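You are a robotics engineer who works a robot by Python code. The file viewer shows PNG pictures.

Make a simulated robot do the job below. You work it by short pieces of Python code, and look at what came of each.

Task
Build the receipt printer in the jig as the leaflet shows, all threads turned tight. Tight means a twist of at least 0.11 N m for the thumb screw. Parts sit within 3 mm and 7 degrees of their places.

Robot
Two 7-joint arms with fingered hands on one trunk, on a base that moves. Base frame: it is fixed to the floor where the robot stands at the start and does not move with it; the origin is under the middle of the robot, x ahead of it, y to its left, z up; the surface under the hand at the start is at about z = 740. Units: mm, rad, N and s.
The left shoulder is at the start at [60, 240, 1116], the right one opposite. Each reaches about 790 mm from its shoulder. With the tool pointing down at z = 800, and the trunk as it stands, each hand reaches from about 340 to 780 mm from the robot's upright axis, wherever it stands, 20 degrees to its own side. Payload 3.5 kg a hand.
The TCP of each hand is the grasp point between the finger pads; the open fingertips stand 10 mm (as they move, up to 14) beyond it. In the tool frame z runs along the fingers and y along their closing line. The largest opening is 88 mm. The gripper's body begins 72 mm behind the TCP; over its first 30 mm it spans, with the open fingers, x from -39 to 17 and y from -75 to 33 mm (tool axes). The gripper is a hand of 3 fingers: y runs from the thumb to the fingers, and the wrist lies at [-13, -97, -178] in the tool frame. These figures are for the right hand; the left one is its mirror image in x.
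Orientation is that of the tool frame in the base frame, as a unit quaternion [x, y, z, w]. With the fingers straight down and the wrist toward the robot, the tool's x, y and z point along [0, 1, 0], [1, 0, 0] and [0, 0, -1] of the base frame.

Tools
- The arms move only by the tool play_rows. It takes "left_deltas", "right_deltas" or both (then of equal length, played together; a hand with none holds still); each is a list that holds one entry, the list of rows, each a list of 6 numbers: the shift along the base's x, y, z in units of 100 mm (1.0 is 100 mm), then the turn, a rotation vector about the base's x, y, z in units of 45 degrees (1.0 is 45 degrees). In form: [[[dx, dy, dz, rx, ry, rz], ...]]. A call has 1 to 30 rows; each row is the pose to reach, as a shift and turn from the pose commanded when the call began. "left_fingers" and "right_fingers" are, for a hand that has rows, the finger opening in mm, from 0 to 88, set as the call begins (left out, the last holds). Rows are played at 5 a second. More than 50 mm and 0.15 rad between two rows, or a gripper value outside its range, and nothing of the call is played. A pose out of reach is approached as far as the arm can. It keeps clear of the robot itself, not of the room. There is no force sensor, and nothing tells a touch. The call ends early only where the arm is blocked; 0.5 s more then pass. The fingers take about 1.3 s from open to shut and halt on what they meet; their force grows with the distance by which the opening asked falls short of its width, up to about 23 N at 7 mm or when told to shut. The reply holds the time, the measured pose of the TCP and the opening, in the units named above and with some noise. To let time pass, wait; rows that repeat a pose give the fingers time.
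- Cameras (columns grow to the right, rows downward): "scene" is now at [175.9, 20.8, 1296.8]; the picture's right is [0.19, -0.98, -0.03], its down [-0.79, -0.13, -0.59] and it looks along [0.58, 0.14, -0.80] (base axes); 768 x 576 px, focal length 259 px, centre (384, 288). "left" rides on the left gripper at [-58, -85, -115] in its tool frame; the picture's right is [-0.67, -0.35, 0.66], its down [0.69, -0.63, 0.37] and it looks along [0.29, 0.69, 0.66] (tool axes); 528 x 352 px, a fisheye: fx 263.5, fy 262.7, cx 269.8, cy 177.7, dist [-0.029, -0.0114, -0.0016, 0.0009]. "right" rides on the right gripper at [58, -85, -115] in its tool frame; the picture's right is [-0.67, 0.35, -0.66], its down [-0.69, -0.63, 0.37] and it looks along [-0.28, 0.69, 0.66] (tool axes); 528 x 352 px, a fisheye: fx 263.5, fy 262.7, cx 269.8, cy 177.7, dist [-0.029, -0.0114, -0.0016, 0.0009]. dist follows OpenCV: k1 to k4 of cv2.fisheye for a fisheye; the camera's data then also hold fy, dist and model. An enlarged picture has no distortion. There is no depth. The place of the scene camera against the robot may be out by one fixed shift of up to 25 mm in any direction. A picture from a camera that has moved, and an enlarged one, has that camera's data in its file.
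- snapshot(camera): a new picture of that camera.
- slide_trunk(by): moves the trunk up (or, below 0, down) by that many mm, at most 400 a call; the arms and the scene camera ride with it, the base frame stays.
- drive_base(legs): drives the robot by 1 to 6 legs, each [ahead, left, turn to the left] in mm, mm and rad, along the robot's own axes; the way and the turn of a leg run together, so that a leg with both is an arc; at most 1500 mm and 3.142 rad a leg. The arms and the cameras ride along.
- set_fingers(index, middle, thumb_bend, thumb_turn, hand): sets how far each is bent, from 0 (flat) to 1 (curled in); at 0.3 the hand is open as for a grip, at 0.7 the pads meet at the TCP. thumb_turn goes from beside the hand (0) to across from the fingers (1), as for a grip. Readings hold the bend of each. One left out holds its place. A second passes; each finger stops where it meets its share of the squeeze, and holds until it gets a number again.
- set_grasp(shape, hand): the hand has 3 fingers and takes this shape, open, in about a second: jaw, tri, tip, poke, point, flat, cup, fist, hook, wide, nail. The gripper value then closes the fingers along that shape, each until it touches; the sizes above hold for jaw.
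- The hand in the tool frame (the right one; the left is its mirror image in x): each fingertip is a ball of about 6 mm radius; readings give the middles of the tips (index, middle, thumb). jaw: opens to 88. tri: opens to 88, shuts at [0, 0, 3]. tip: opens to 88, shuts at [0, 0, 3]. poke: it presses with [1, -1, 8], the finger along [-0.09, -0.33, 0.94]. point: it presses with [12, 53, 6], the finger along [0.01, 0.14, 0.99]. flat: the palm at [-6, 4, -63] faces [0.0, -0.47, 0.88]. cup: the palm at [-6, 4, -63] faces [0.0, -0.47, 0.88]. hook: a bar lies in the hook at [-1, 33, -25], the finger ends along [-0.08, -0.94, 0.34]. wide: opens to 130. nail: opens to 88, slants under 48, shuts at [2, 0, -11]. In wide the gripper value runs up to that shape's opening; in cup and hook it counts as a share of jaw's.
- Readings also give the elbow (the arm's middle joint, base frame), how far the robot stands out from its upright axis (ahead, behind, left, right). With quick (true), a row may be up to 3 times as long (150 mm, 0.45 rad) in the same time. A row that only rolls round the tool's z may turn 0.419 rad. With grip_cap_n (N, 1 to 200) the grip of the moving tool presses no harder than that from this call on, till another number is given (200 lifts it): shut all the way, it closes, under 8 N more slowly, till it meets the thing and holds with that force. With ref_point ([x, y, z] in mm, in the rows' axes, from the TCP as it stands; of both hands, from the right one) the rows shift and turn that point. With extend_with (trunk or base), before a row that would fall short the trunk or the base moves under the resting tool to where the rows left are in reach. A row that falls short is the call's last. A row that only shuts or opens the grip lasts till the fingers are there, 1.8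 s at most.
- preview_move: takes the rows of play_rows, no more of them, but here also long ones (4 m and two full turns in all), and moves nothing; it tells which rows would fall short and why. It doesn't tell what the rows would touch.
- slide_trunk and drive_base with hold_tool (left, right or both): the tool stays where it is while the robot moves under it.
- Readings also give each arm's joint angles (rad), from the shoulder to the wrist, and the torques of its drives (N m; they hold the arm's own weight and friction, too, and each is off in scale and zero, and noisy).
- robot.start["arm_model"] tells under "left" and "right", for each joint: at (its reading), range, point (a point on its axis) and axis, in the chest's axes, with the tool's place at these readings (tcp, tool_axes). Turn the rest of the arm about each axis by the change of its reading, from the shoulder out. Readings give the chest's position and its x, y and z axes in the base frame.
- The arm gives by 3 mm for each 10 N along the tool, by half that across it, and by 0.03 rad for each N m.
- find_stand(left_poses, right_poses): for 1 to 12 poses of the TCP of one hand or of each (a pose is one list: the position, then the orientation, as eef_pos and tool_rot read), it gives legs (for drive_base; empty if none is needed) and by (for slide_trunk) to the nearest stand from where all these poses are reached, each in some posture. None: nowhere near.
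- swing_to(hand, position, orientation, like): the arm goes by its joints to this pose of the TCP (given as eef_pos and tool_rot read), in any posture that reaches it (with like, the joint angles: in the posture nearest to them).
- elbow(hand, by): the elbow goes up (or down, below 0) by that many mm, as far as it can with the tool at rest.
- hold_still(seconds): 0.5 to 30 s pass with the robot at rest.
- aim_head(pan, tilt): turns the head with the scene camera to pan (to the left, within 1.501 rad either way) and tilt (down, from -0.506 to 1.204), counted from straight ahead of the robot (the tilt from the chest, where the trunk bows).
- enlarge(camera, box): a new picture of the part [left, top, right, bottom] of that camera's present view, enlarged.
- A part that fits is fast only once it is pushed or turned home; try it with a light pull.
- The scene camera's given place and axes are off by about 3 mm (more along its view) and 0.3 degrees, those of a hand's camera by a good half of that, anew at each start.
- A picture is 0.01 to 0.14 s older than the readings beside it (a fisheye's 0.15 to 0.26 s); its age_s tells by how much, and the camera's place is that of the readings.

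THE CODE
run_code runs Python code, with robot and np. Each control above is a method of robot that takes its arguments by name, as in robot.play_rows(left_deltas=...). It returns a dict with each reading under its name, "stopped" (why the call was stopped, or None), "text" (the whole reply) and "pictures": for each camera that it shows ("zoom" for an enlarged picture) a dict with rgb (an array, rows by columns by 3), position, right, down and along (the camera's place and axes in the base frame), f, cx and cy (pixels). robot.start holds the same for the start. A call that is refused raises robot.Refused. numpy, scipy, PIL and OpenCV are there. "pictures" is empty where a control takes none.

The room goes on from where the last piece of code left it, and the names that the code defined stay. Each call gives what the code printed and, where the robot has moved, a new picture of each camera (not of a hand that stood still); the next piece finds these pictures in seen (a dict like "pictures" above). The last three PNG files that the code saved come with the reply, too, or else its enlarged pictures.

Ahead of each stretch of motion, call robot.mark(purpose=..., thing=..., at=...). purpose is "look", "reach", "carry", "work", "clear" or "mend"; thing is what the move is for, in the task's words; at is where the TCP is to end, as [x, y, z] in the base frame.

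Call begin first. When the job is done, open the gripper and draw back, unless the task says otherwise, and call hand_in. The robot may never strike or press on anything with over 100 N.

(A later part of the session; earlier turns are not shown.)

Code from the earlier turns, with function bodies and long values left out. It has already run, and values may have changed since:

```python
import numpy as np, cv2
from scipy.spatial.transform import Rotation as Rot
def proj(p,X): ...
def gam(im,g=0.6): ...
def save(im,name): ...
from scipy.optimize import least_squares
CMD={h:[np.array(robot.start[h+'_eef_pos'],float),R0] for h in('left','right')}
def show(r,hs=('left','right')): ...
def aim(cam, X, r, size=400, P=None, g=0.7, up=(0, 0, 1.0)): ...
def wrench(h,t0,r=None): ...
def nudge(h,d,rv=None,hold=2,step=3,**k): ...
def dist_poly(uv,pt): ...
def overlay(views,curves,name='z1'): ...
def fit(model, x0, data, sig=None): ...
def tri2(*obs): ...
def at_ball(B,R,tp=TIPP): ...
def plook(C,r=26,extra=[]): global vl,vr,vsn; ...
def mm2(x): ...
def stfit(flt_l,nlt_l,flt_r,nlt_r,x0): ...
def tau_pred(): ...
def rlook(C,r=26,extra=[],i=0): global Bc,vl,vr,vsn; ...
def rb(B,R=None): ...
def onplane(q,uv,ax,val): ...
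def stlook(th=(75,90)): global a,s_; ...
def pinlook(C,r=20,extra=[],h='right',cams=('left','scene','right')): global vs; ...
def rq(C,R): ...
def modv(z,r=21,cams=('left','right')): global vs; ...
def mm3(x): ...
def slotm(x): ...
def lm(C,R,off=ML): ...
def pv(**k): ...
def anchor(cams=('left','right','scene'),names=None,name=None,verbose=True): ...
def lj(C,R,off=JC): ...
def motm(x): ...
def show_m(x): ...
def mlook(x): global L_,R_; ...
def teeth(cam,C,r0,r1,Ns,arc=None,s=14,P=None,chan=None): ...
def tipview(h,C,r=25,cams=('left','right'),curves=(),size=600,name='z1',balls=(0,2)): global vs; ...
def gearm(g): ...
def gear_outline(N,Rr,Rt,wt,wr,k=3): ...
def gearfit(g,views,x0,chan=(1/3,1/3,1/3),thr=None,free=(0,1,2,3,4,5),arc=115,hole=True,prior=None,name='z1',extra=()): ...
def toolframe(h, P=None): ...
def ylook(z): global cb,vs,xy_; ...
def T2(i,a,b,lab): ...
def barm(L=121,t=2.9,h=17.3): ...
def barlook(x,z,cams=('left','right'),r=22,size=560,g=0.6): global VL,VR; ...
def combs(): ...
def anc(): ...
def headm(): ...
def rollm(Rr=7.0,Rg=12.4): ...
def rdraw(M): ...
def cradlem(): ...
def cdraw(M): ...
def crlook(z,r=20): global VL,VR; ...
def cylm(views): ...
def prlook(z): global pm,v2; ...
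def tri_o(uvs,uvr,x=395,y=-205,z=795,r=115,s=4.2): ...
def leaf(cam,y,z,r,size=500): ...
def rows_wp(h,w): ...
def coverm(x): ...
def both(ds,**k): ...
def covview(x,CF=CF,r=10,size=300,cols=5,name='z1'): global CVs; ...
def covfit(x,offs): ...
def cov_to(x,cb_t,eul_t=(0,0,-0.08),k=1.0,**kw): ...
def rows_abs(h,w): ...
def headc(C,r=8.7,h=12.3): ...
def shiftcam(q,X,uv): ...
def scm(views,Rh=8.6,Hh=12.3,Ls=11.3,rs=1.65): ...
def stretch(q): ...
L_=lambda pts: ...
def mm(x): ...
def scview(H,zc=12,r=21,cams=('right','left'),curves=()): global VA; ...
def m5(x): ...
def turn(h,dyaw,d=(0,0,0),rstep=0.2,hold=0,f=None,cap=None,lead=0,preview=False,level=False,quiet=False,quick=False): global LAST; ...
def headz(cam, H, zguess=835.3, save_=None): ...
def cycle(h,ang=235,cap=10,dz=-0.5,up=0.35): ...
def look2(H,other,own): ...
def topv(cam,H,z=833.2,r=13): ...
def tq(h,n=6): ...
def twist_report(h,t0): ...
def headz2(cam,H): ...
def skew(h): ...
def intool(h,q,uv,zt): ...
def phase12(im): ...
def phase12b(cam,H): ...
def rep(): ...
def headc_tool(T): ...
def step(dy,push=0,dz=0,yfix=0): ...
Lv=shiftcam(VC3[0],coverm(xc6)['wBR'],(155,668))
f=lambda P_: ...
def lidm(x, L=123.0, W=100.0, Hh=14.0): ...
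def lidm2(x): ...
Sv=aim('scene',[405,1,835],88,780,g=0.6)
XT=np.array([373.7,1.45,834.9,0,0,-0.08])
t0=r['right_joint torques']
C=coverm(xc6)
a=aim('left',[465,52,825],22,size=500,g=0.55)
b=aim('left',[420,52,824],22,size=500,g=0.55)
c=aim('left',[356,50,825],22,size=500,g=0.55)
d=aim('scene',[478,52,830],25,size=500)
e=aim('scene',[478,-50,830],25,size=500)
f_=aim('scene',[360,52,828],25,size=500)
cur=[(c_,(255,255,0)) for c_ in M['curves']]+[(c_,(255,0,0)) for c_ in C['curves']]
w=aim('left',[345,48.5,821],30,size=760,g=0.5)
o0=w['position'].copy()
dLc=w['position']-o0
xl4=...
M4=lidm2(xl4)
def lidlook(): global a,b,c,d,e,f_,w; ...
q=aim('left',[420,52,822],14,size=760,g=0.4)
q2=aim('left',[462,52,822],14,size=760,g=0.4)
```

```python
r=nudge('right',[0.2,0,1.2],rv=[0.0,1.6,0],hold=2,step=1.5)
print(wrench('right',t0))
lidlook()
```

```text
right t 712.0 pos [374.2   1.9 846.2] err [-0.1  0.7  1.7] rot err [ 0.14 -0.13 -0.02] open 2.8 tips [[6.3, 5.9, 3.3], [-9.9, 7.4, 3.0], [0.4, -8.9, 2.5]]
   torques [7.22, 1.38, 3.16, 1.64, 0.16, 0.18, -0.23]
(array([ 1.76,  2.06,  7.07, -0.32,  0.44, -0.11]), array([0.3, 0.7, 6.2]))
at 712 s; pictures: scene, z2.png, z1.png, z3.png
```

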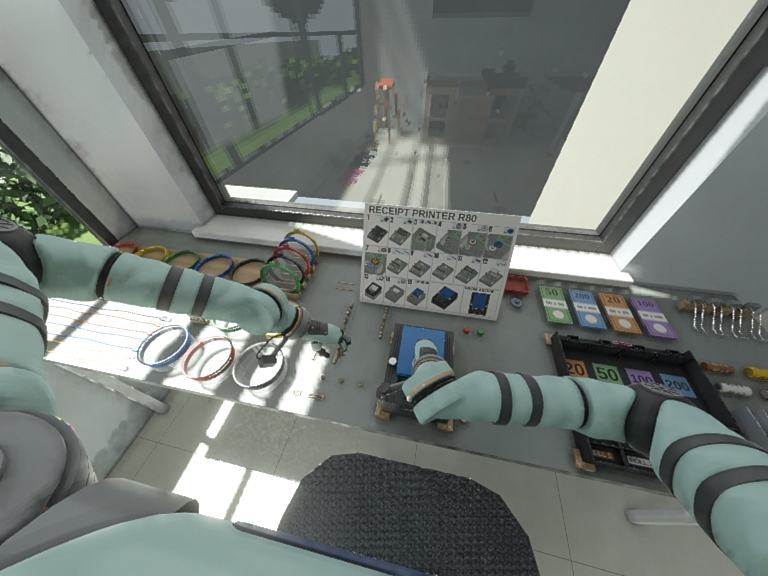

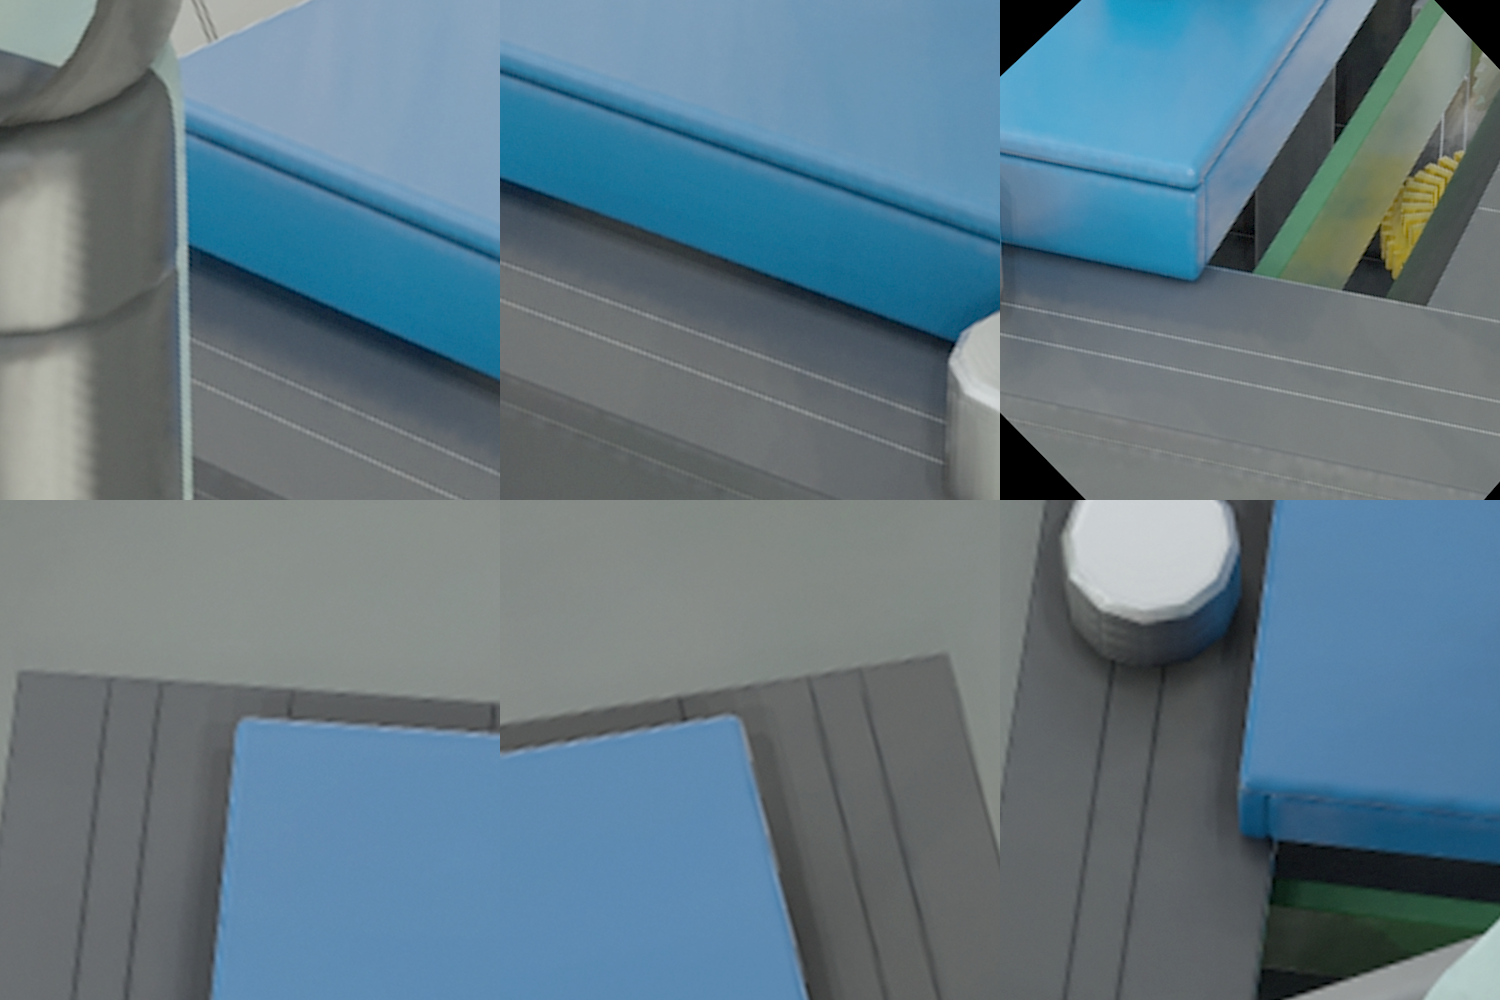

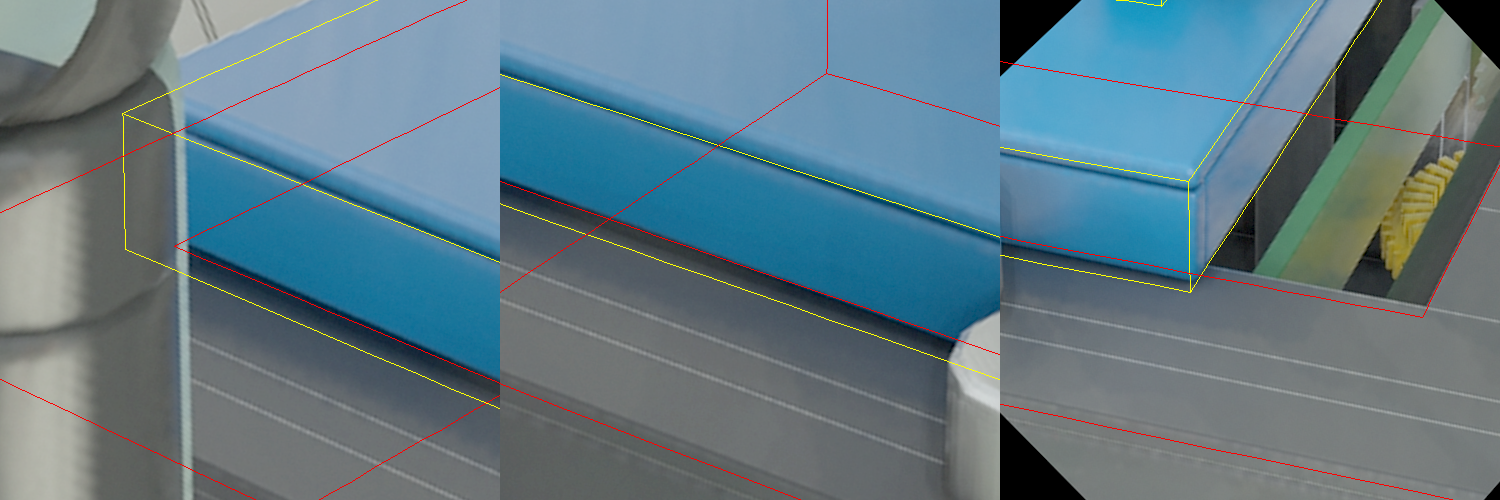

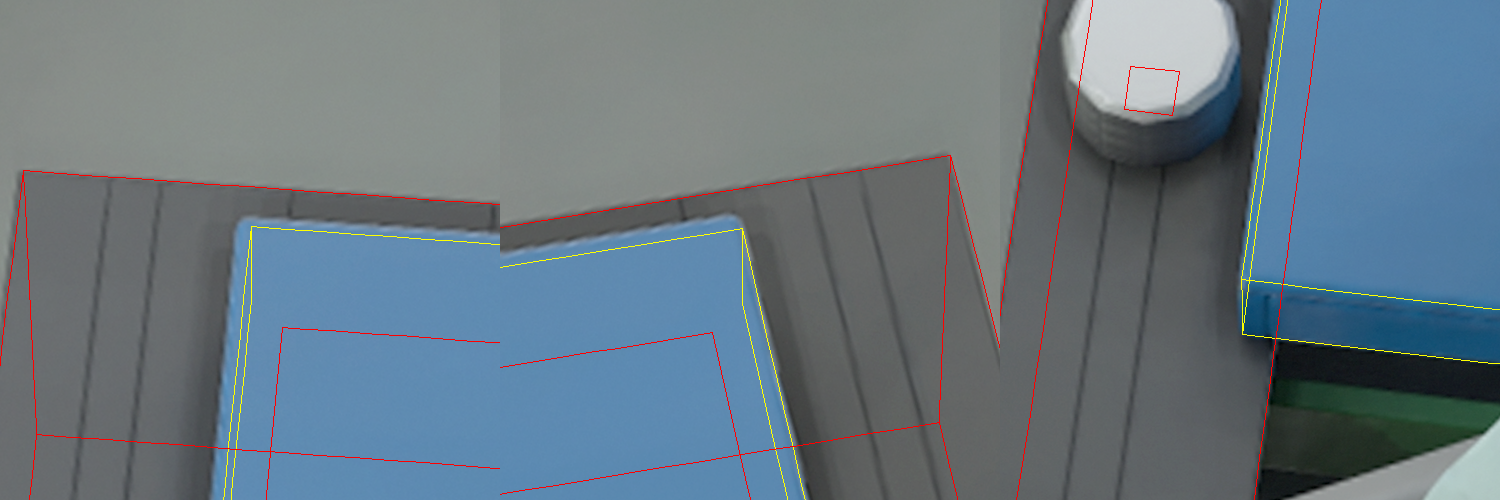

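```python
print(Lv['rgb'].shape,Sv['rgb'].shape,Lv['src']['rgb'].shape)
I=Lv['src']['rgb']
save(gam(cv2.resize(I,None,fx=1400/I.shape[1],fy=1400/I.shape[1],interpolation=cv2.INTER_CUBIC),0.5),'z1')
save(gam(cv2.resize(Lv['rgb'],None,fx=1.8,fy=1.8,interpolation=cv2.INTER_CUBIC),0.7),'z2')
```

```text
(1000, 1000, 3) (780, 780, 3) (528, 528, 3)
at 712 s; pictures: z1.png, z2.png
```

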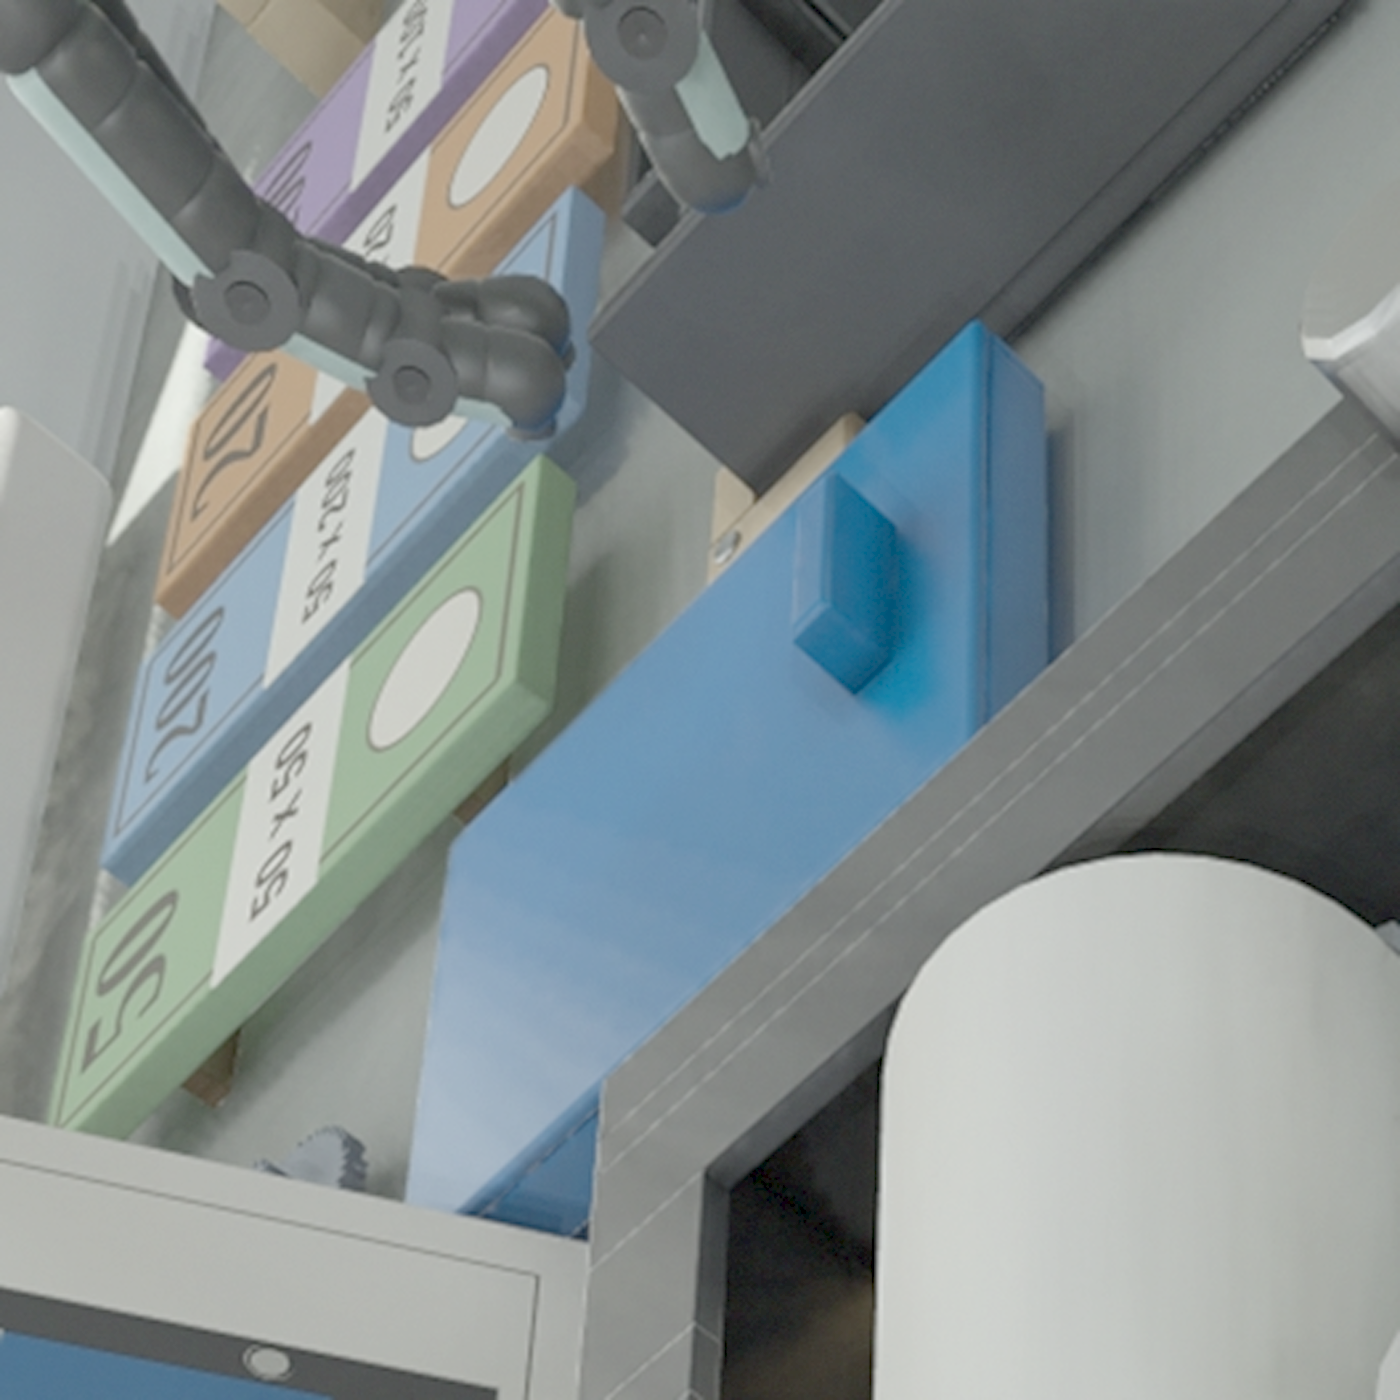

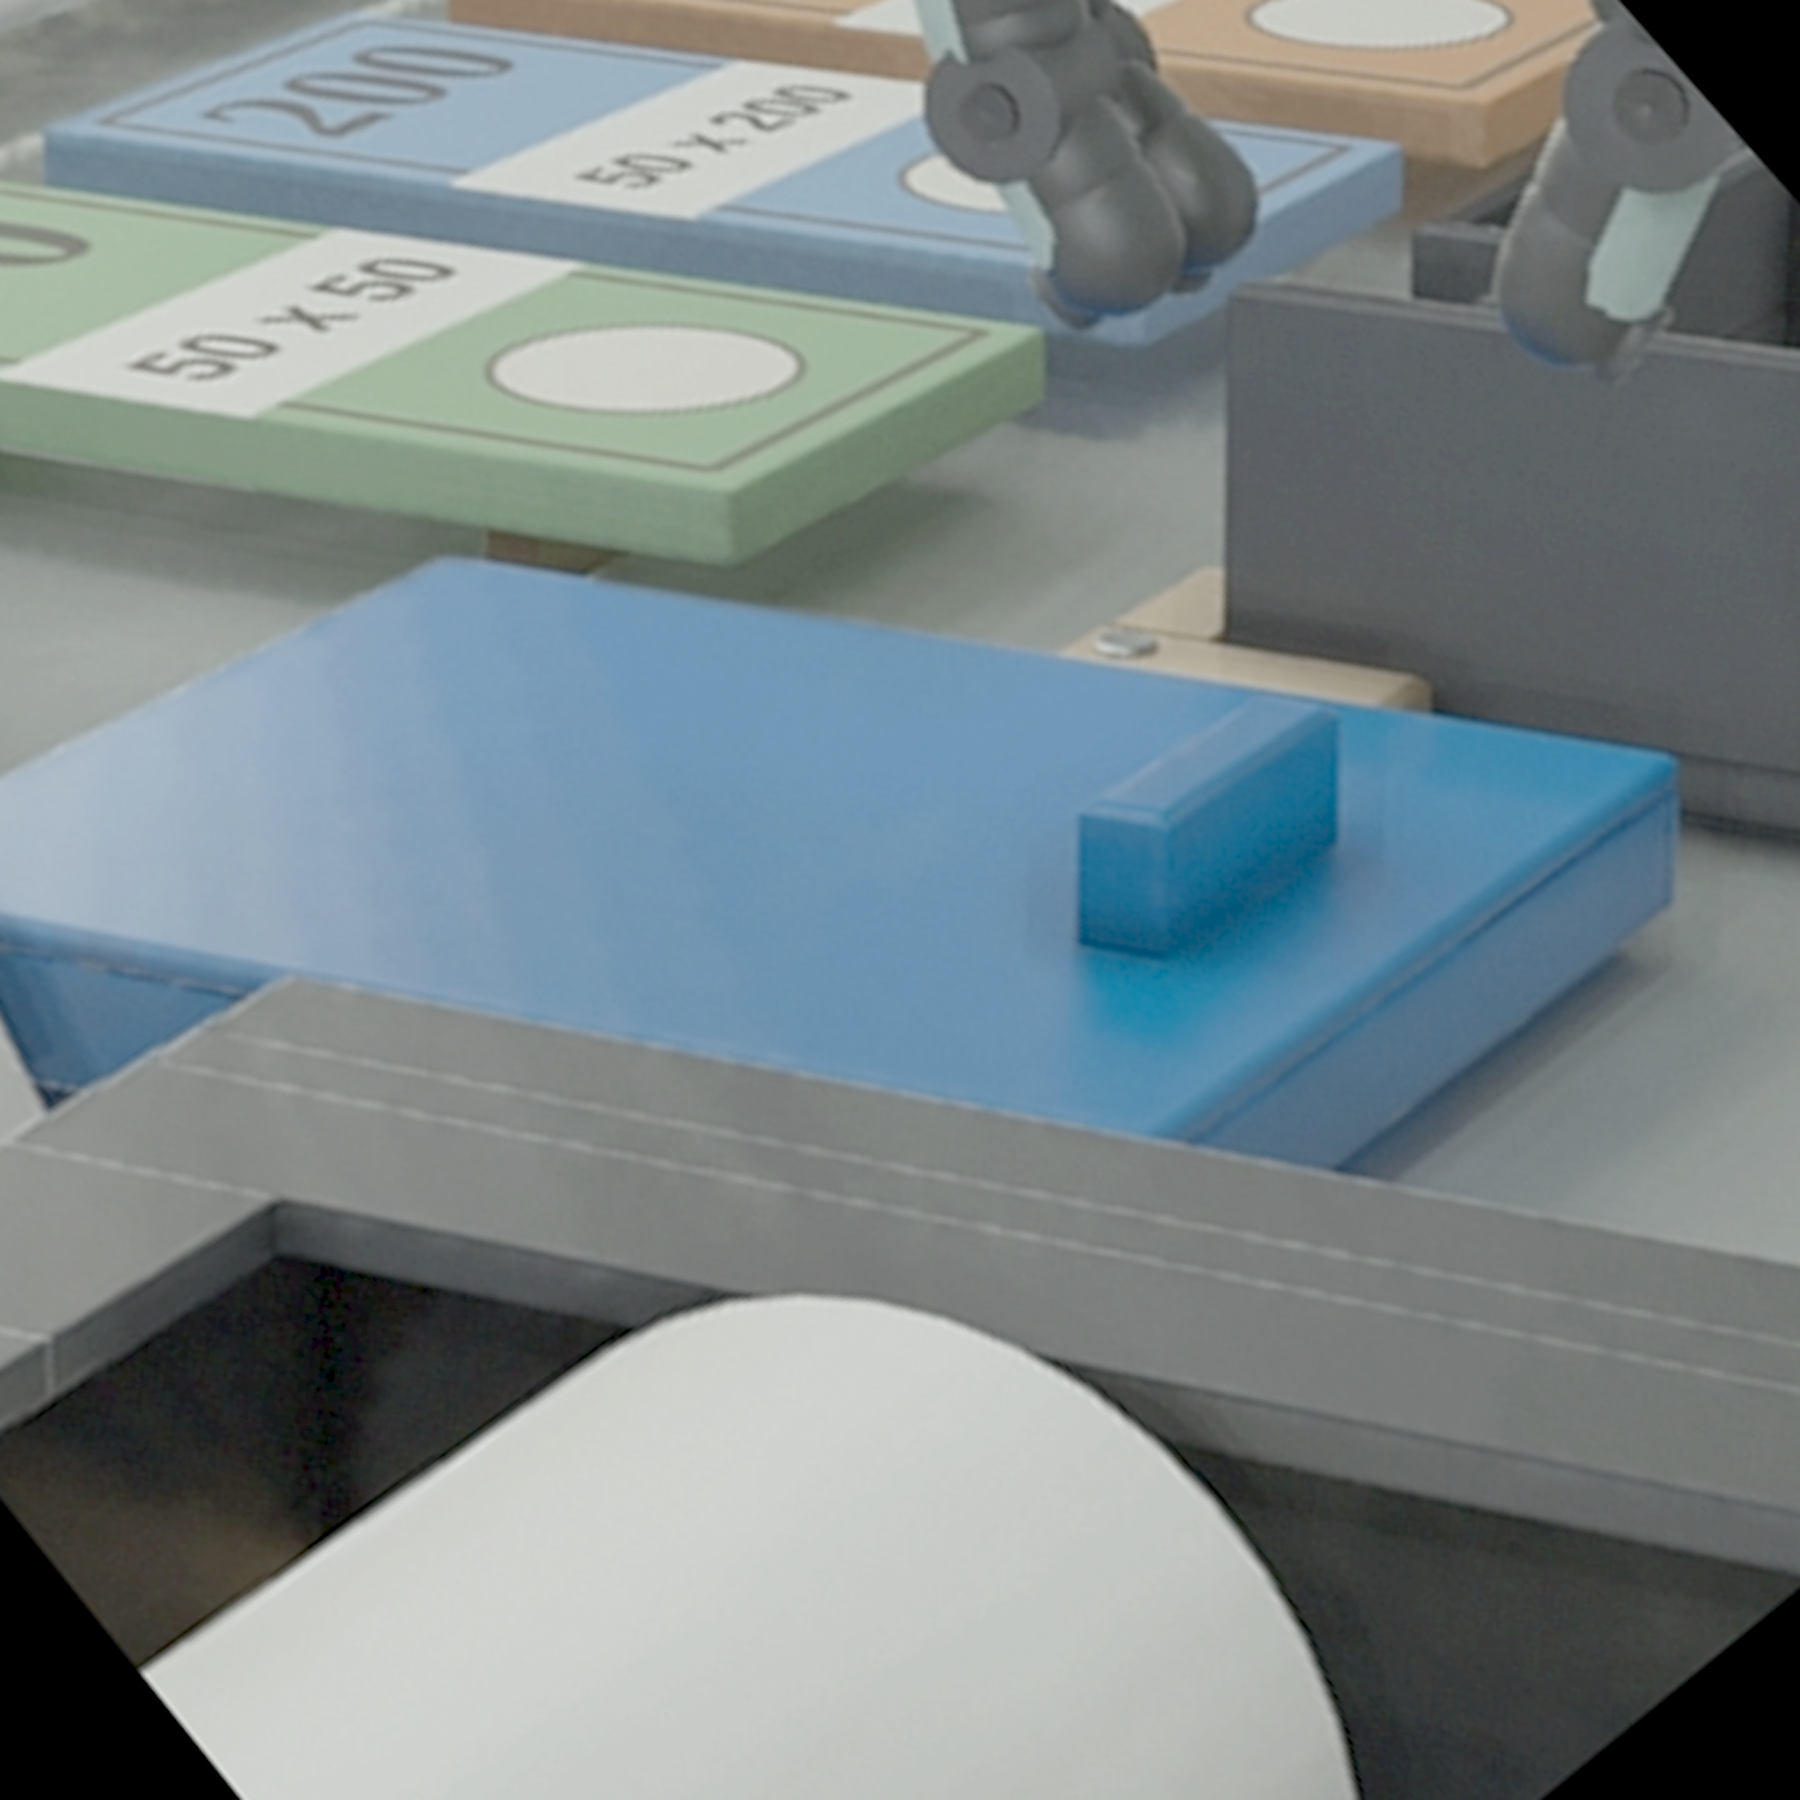

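```python
p0=CMD['right'][0].copy(); R0=CMD['right'][1]
robot.mark(purpose='clear',thing='lid',at=[float(v) for v in p0+[0,0,21]])
rows=[[0,0,dz/100,0,0,0] for dz in (0.8,2.0,3.5,8,14,19,21,21)]
r=robot.play_rows(right_deltas=[rows],right_fingers=20); LAST=r; CMD['right']=[p0+[0,0,21],R0]; show(r,['right'])
lidlook()
```

```text
right t 714.6 pos [374.7   2.6 864.2] err [ 0.4  1.4 -1.3] rot err [ 0.14 -0.13 -0.02] open 17.9 tips [[4.6, 16.7, 4.4], [-9.2, 16.0, 3.8], [0.5, -17.4, 3.5]]
at 715 s; pictures: scene, right, z2.png, z1.png, z3.png
```

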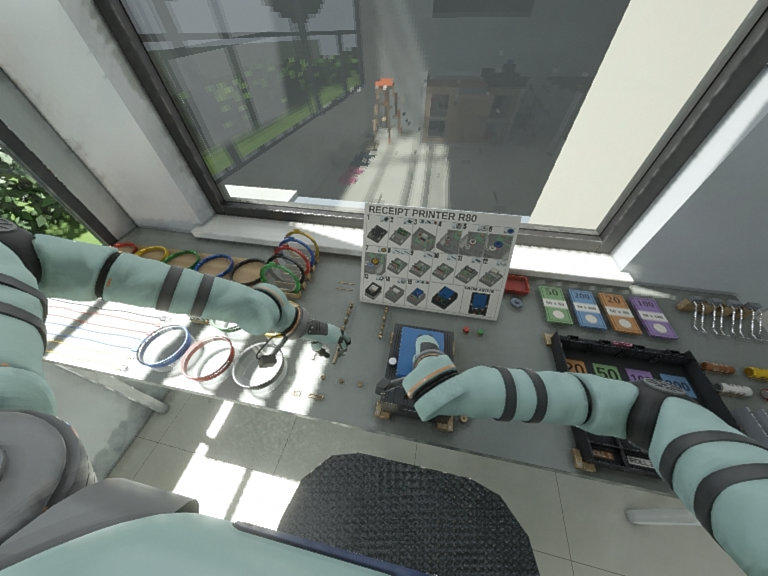

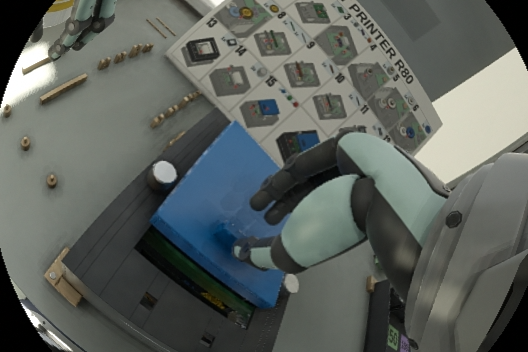

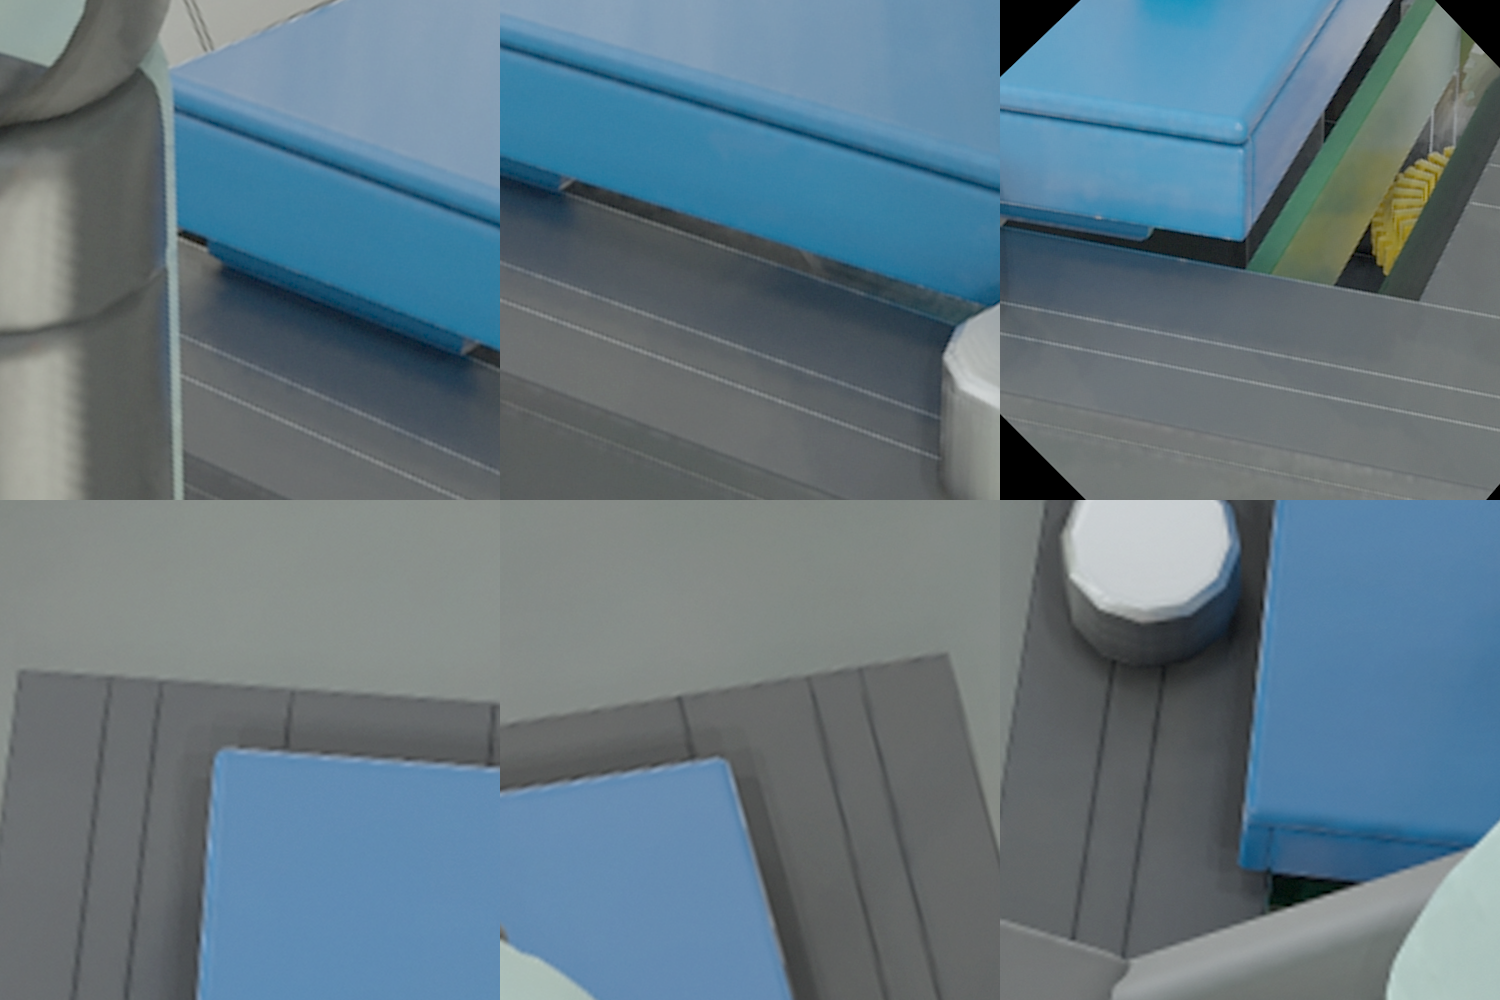

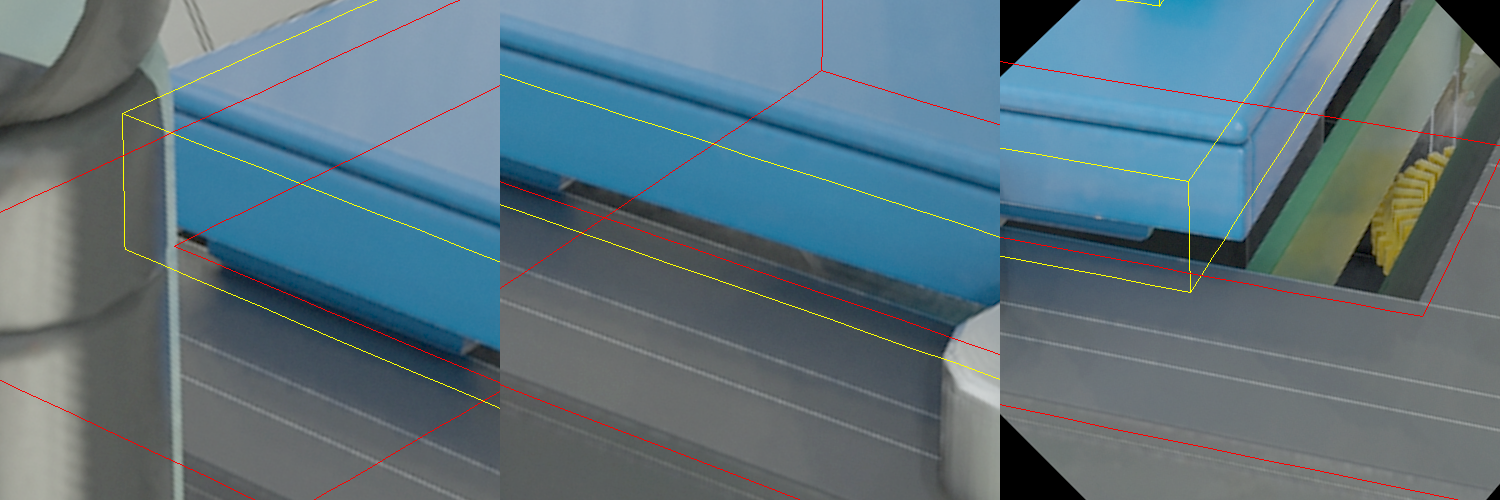

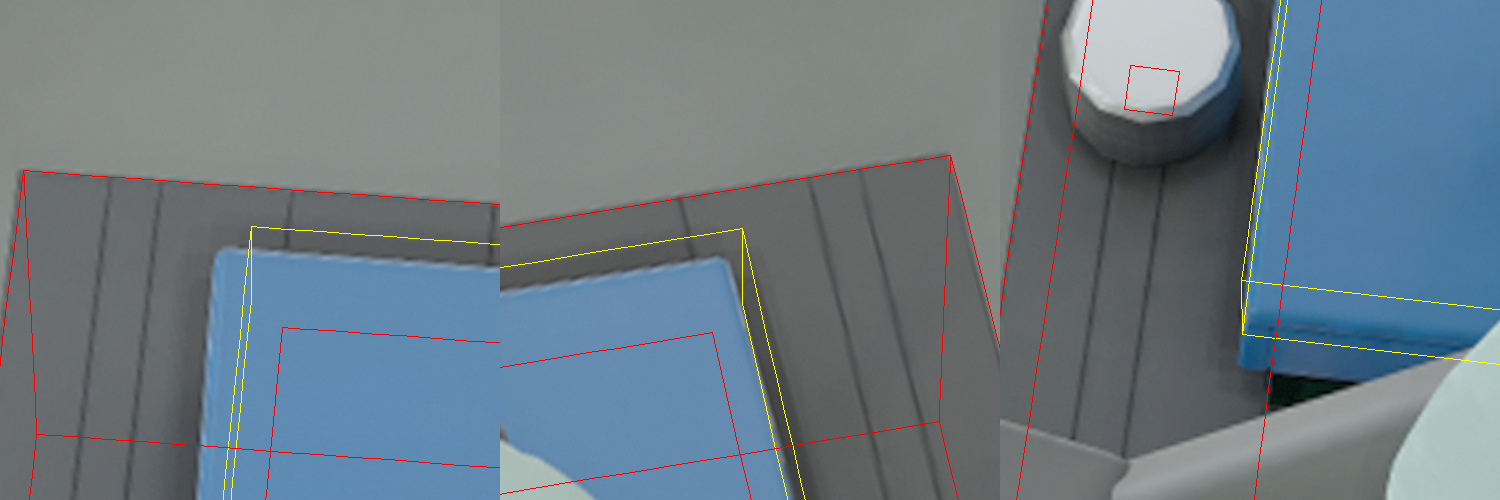

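```python
vl=aim('left',[400,30,835],85,size=900,g=0.6); vl['position']=vl['position']+dLc
vr=aim('right',[372,0,840],65,size=650,g=0.6)
save(np.hstack([vl['rgb'],np.vstack([vr['rgb'],np.zeros((250,650,3),np.uint8)])]),'z1')
t1=aim('left',[368,48,826],16,size=520,g=0.5); t2=aim('left',[455,48,824],22,size=520,g=0.5); t3=aim('left',[368,5,848],26,size=520,g=0.6)
save(np.hstack([t1['rgb'],t2['rgb'],t3['rgb']]),'z2')
```

```text
at 715 s; pictures: z1.png, z2.png
```

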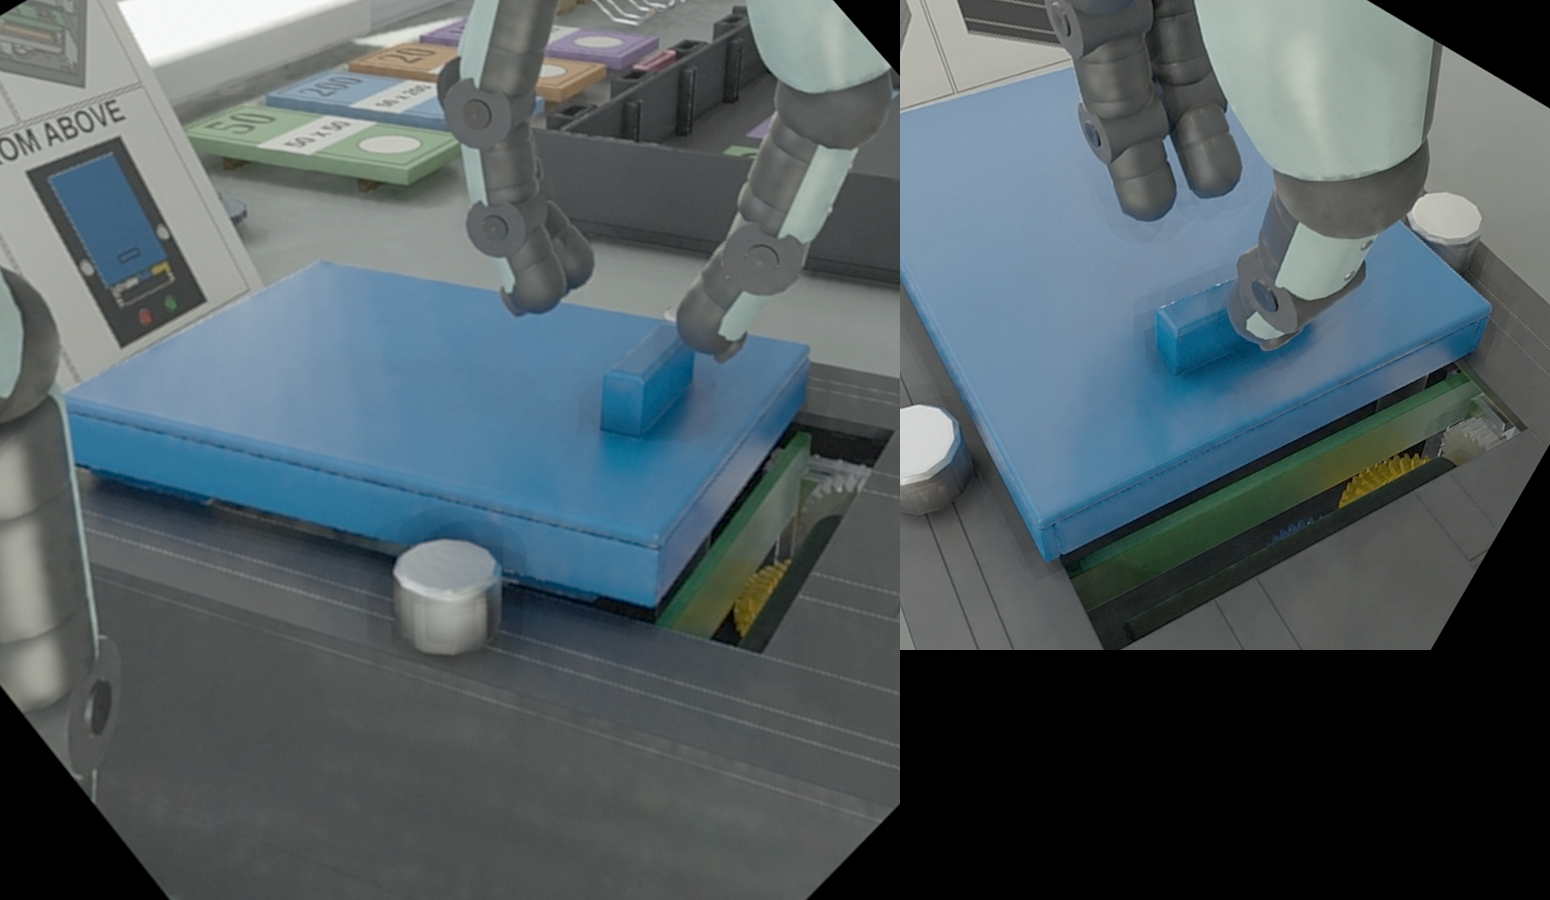

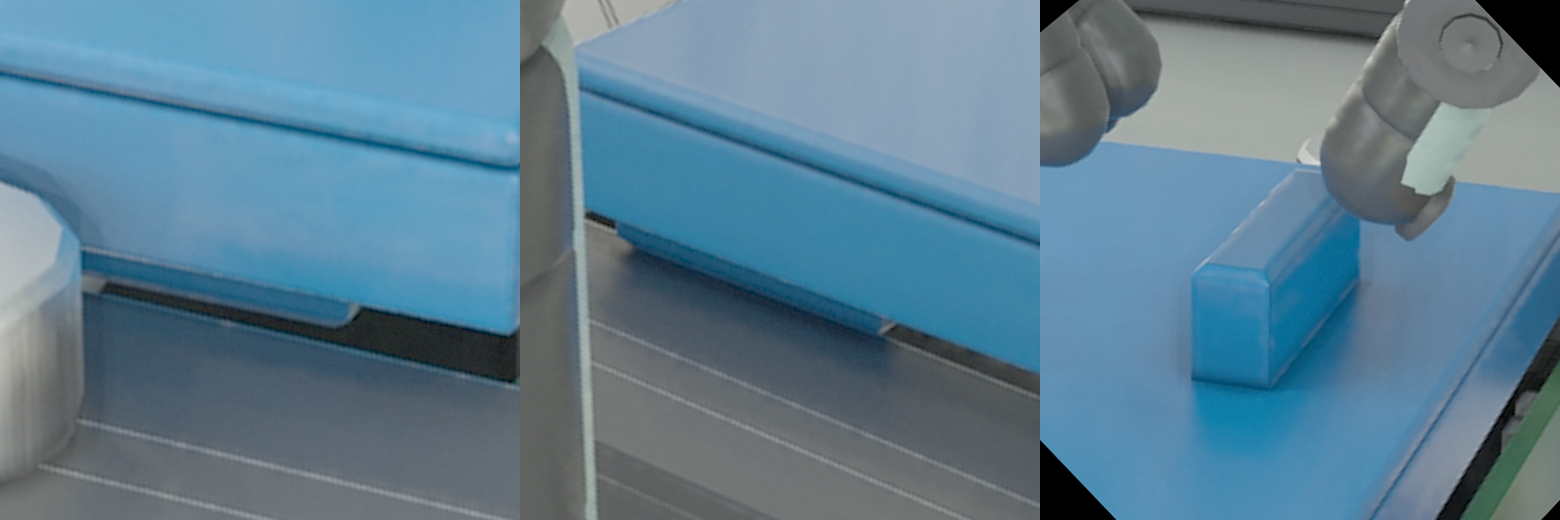

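```python
W1=aim('left',[345,48.5,823],34,size=780,g=0.5); W2=aim('left',[455,48,826],34,size=780,g=0.5)
print(W1['position'],W2['position'],proj(W1,C['wFL']))
save(np.hstack([W1['rgb'],W2['rgb']]),'z1')
W3=aim('right',[352,0,828],68,size=900,g=0.55); W4=aim('left',[470,-45,835],30,size=600,g=0.6)
save(np.hstack([W3['rgb'],np.vstack([W4['rgb'],np.zeros((300,600,3),np.uint8)])]),'z2')
print(proj(W3,C['wFL']),proj(W3,C['wFR']))
```

```text
[280.4496097  256.72457648 966.46622235] [280.4496097  256.72457648 966.46622235] [560.09363983 439.48458638]
[249.81832101 766.49241612] [762.7906294 433.9004047]
at 715 s; pictures: z1.png, z2.png
```

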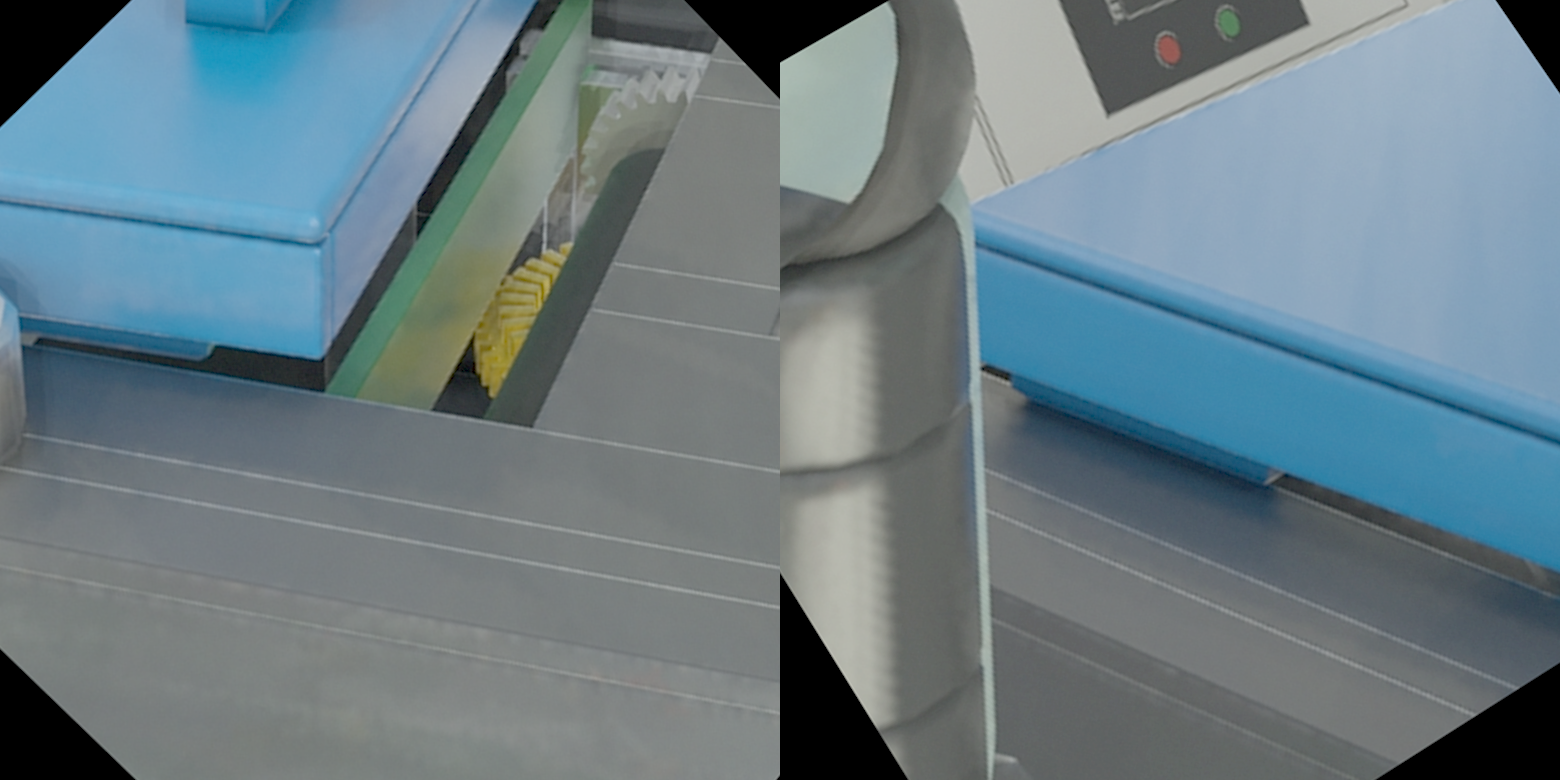

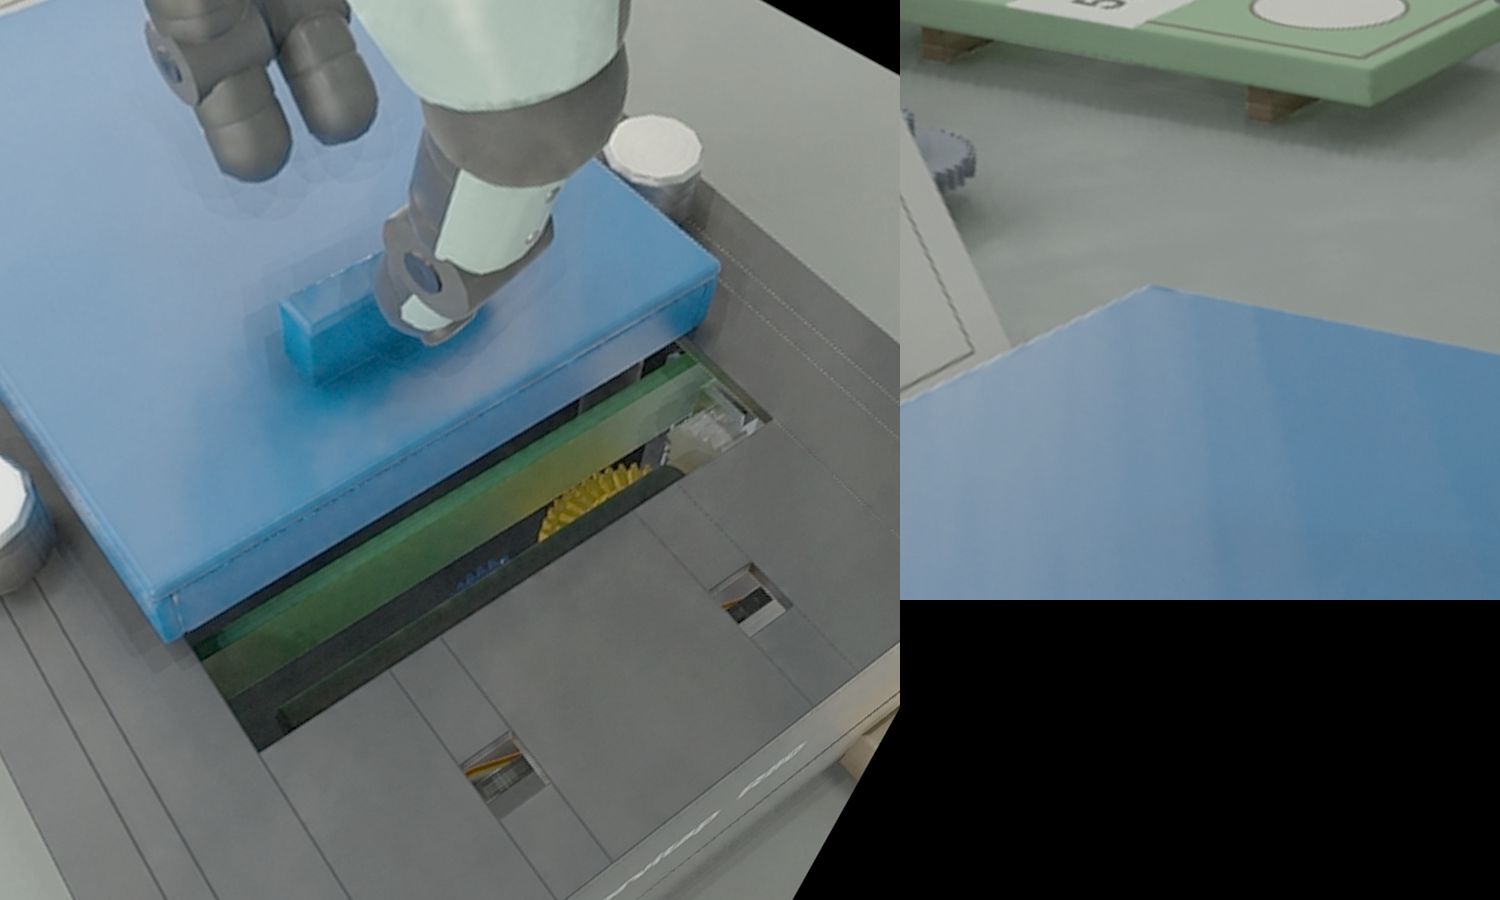

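```python
import copy
def adj(q,rv):
    q=dict(q); R=Rot.from_rotvec(np.radians(rv))
    for k in('right','down','along'): q[k]=R.apply(q[k])
    return q
seam=np.linspace([300,62.15,820.9],[491,61.95,820.9],40)
def res(x):
    M=lidm(x[:6],x[6],x[7],14.); M.update({'c'+k:v for k,v in C.items()}); M['seam']=seam
    A1,A2,A4=[adj(v,x[8:11]) for v in(W1,W2,W4)]; A3=adj(W3,x[11:14])
    D=[(A1,'cwFL',[(532,428)],1),(A1,'cwL',[(30,345)],1),(A1,'seam',[(25,434),(778,566)],1),(A1,'FLb',[(324,359)],.5),(A1,'Lb',[(25,314)],1),(A1,'hFLb',[(266,31)],.3),
       (A2,'cwL',[(200,370),(778,595)],1),(A2,'seam',[(207,470),(735,688)],1),(A2,'Lb',[(202,367),(778,570)],1),(A4,'BRt',[(252,286)],.3),
       (A3,'cwFL',[(259,751)],1),(A3,'cwFR',[(772,420)],1),(A3,'FLb',[(168,643)],.5),(A3,'Fb',[(190,632),(670,345)],1),(A3,'FRt',[(720,267)],.5),(A3,'hFLb',[(314,387)],.5),
       (d,'Bt',[(240,249),(495,267)],1),(d,'Lt',[(212,280),(196,495)],1),(e,'Bt',[(3,293),(210,257)],1),(e,'Rt',[(238,285),(293,495)],1),(f_,'Lt',[(268,5),(243,290)],.5),(f_,'Fb',[(270,371),(350,381)],.5)]
    r=[]
    for q,n,pts,w_ in D:
        uv=proj(q,np.asarray(M[n],float))
        for p_ in pts: r+=list(w_*(uv-p_)) if uv.ndim==1 else [w_*dist_poly(uv,np.array(p_,float))]
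    return np.r_[np.array(r)/2,x[8:]/0.6]
s=least_squares(res,np.r_[368,1,840,0,0,1,124,102,np.zeros(6)],loss='soft_l1'); xx=s.x; print(xx.round(2)); print((s.fun*2).round(0))
ML=lidm(xx[:6],xx[6],xx[7],14.)
for k in ('FLb','FRb','BLb','BRb'): print(k,ML[k].round(1))
RL=Rot.from_euler('xyz',xx[3:6],degrees=True)
def inlid(q,uv,ax,val):
    q=dict(q); q['position']=RL.inv().apply(q['position']-xx[:3])
    for k in('right','down','along'): q[k]=RL.inv().apply(q[k])
    return onplane(q,uv,ax,val).round(1)
A1,A2=[adj(v,xx[8:11]) for v in(W1,W2)]
for yy in (47.,46.):
    print(yy,'rear tab',[inlid(A2,u,1,yy) for u in[(232,377),(235,390),(248,402),(505,472),(490,485)]])
    print(yy,'front tab',[inlid(A1,u,1,yy) for u in[(214,345),(205,360),(20,325),(38,340)]])
```

```text
[368.93   0.7  838.13   3.16   0.32   1.71 124.26 102.51   0.18   0.09  -0.59   0.66   0.36   0.27]
[ 1.  0. -1.  1.  1.  0. -1.  0. -1. -1.  0.  0.  0. -1. -1.  2. -5. -3.  0.  0.  0.  1. -1.  1.  1.  1.  3. -1. -0.  1.  1. -0.  1. -1.  0. -3.  1. -1. -2. -0. -1. -0.  1.  0. -2.  2.  1.  1.]
FLb [347.3  52.  827.1]
FRb [350.3 -50.3 821.4]
BLb [471.5  55.7 826.4]
BRb [474.6 -46.6 820.7]
47.0 rear tab [array([ 99.3,  47. , -16.6]), array([ 99. ,  47. , -17.7]), array([ 97.4,  47. , -18.4]), array([ 69.4,  47. , -16.3]), array([ 70.9,  47. , -18. ])]
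47.0 front tab [array([ -8.7,  47. , -16.9]), array([ -7.8,  47. , -18.6]), array([  9.6,  47. , -17.7]), array([  7.9,  47. , -19. ])]
46.0 rear tab [array([100.1,  46. , -17.2]), array([ 99.8,  46. , -18.3]), array([ 98.3,  46. , -19. ]), array([ 70.1,  46. , -16.9]), array([ 71.6,  46. , -18.6])]
46.0 front tab [array([ -8.3,  46. , -17.5]), array([ -7.5,  46. , -19.2]), array([ 10. ,  46. , -18.3]), array([  8.4,  46. , -19.6])]
at 715 s; pictures: none, as the robot has not moved
```

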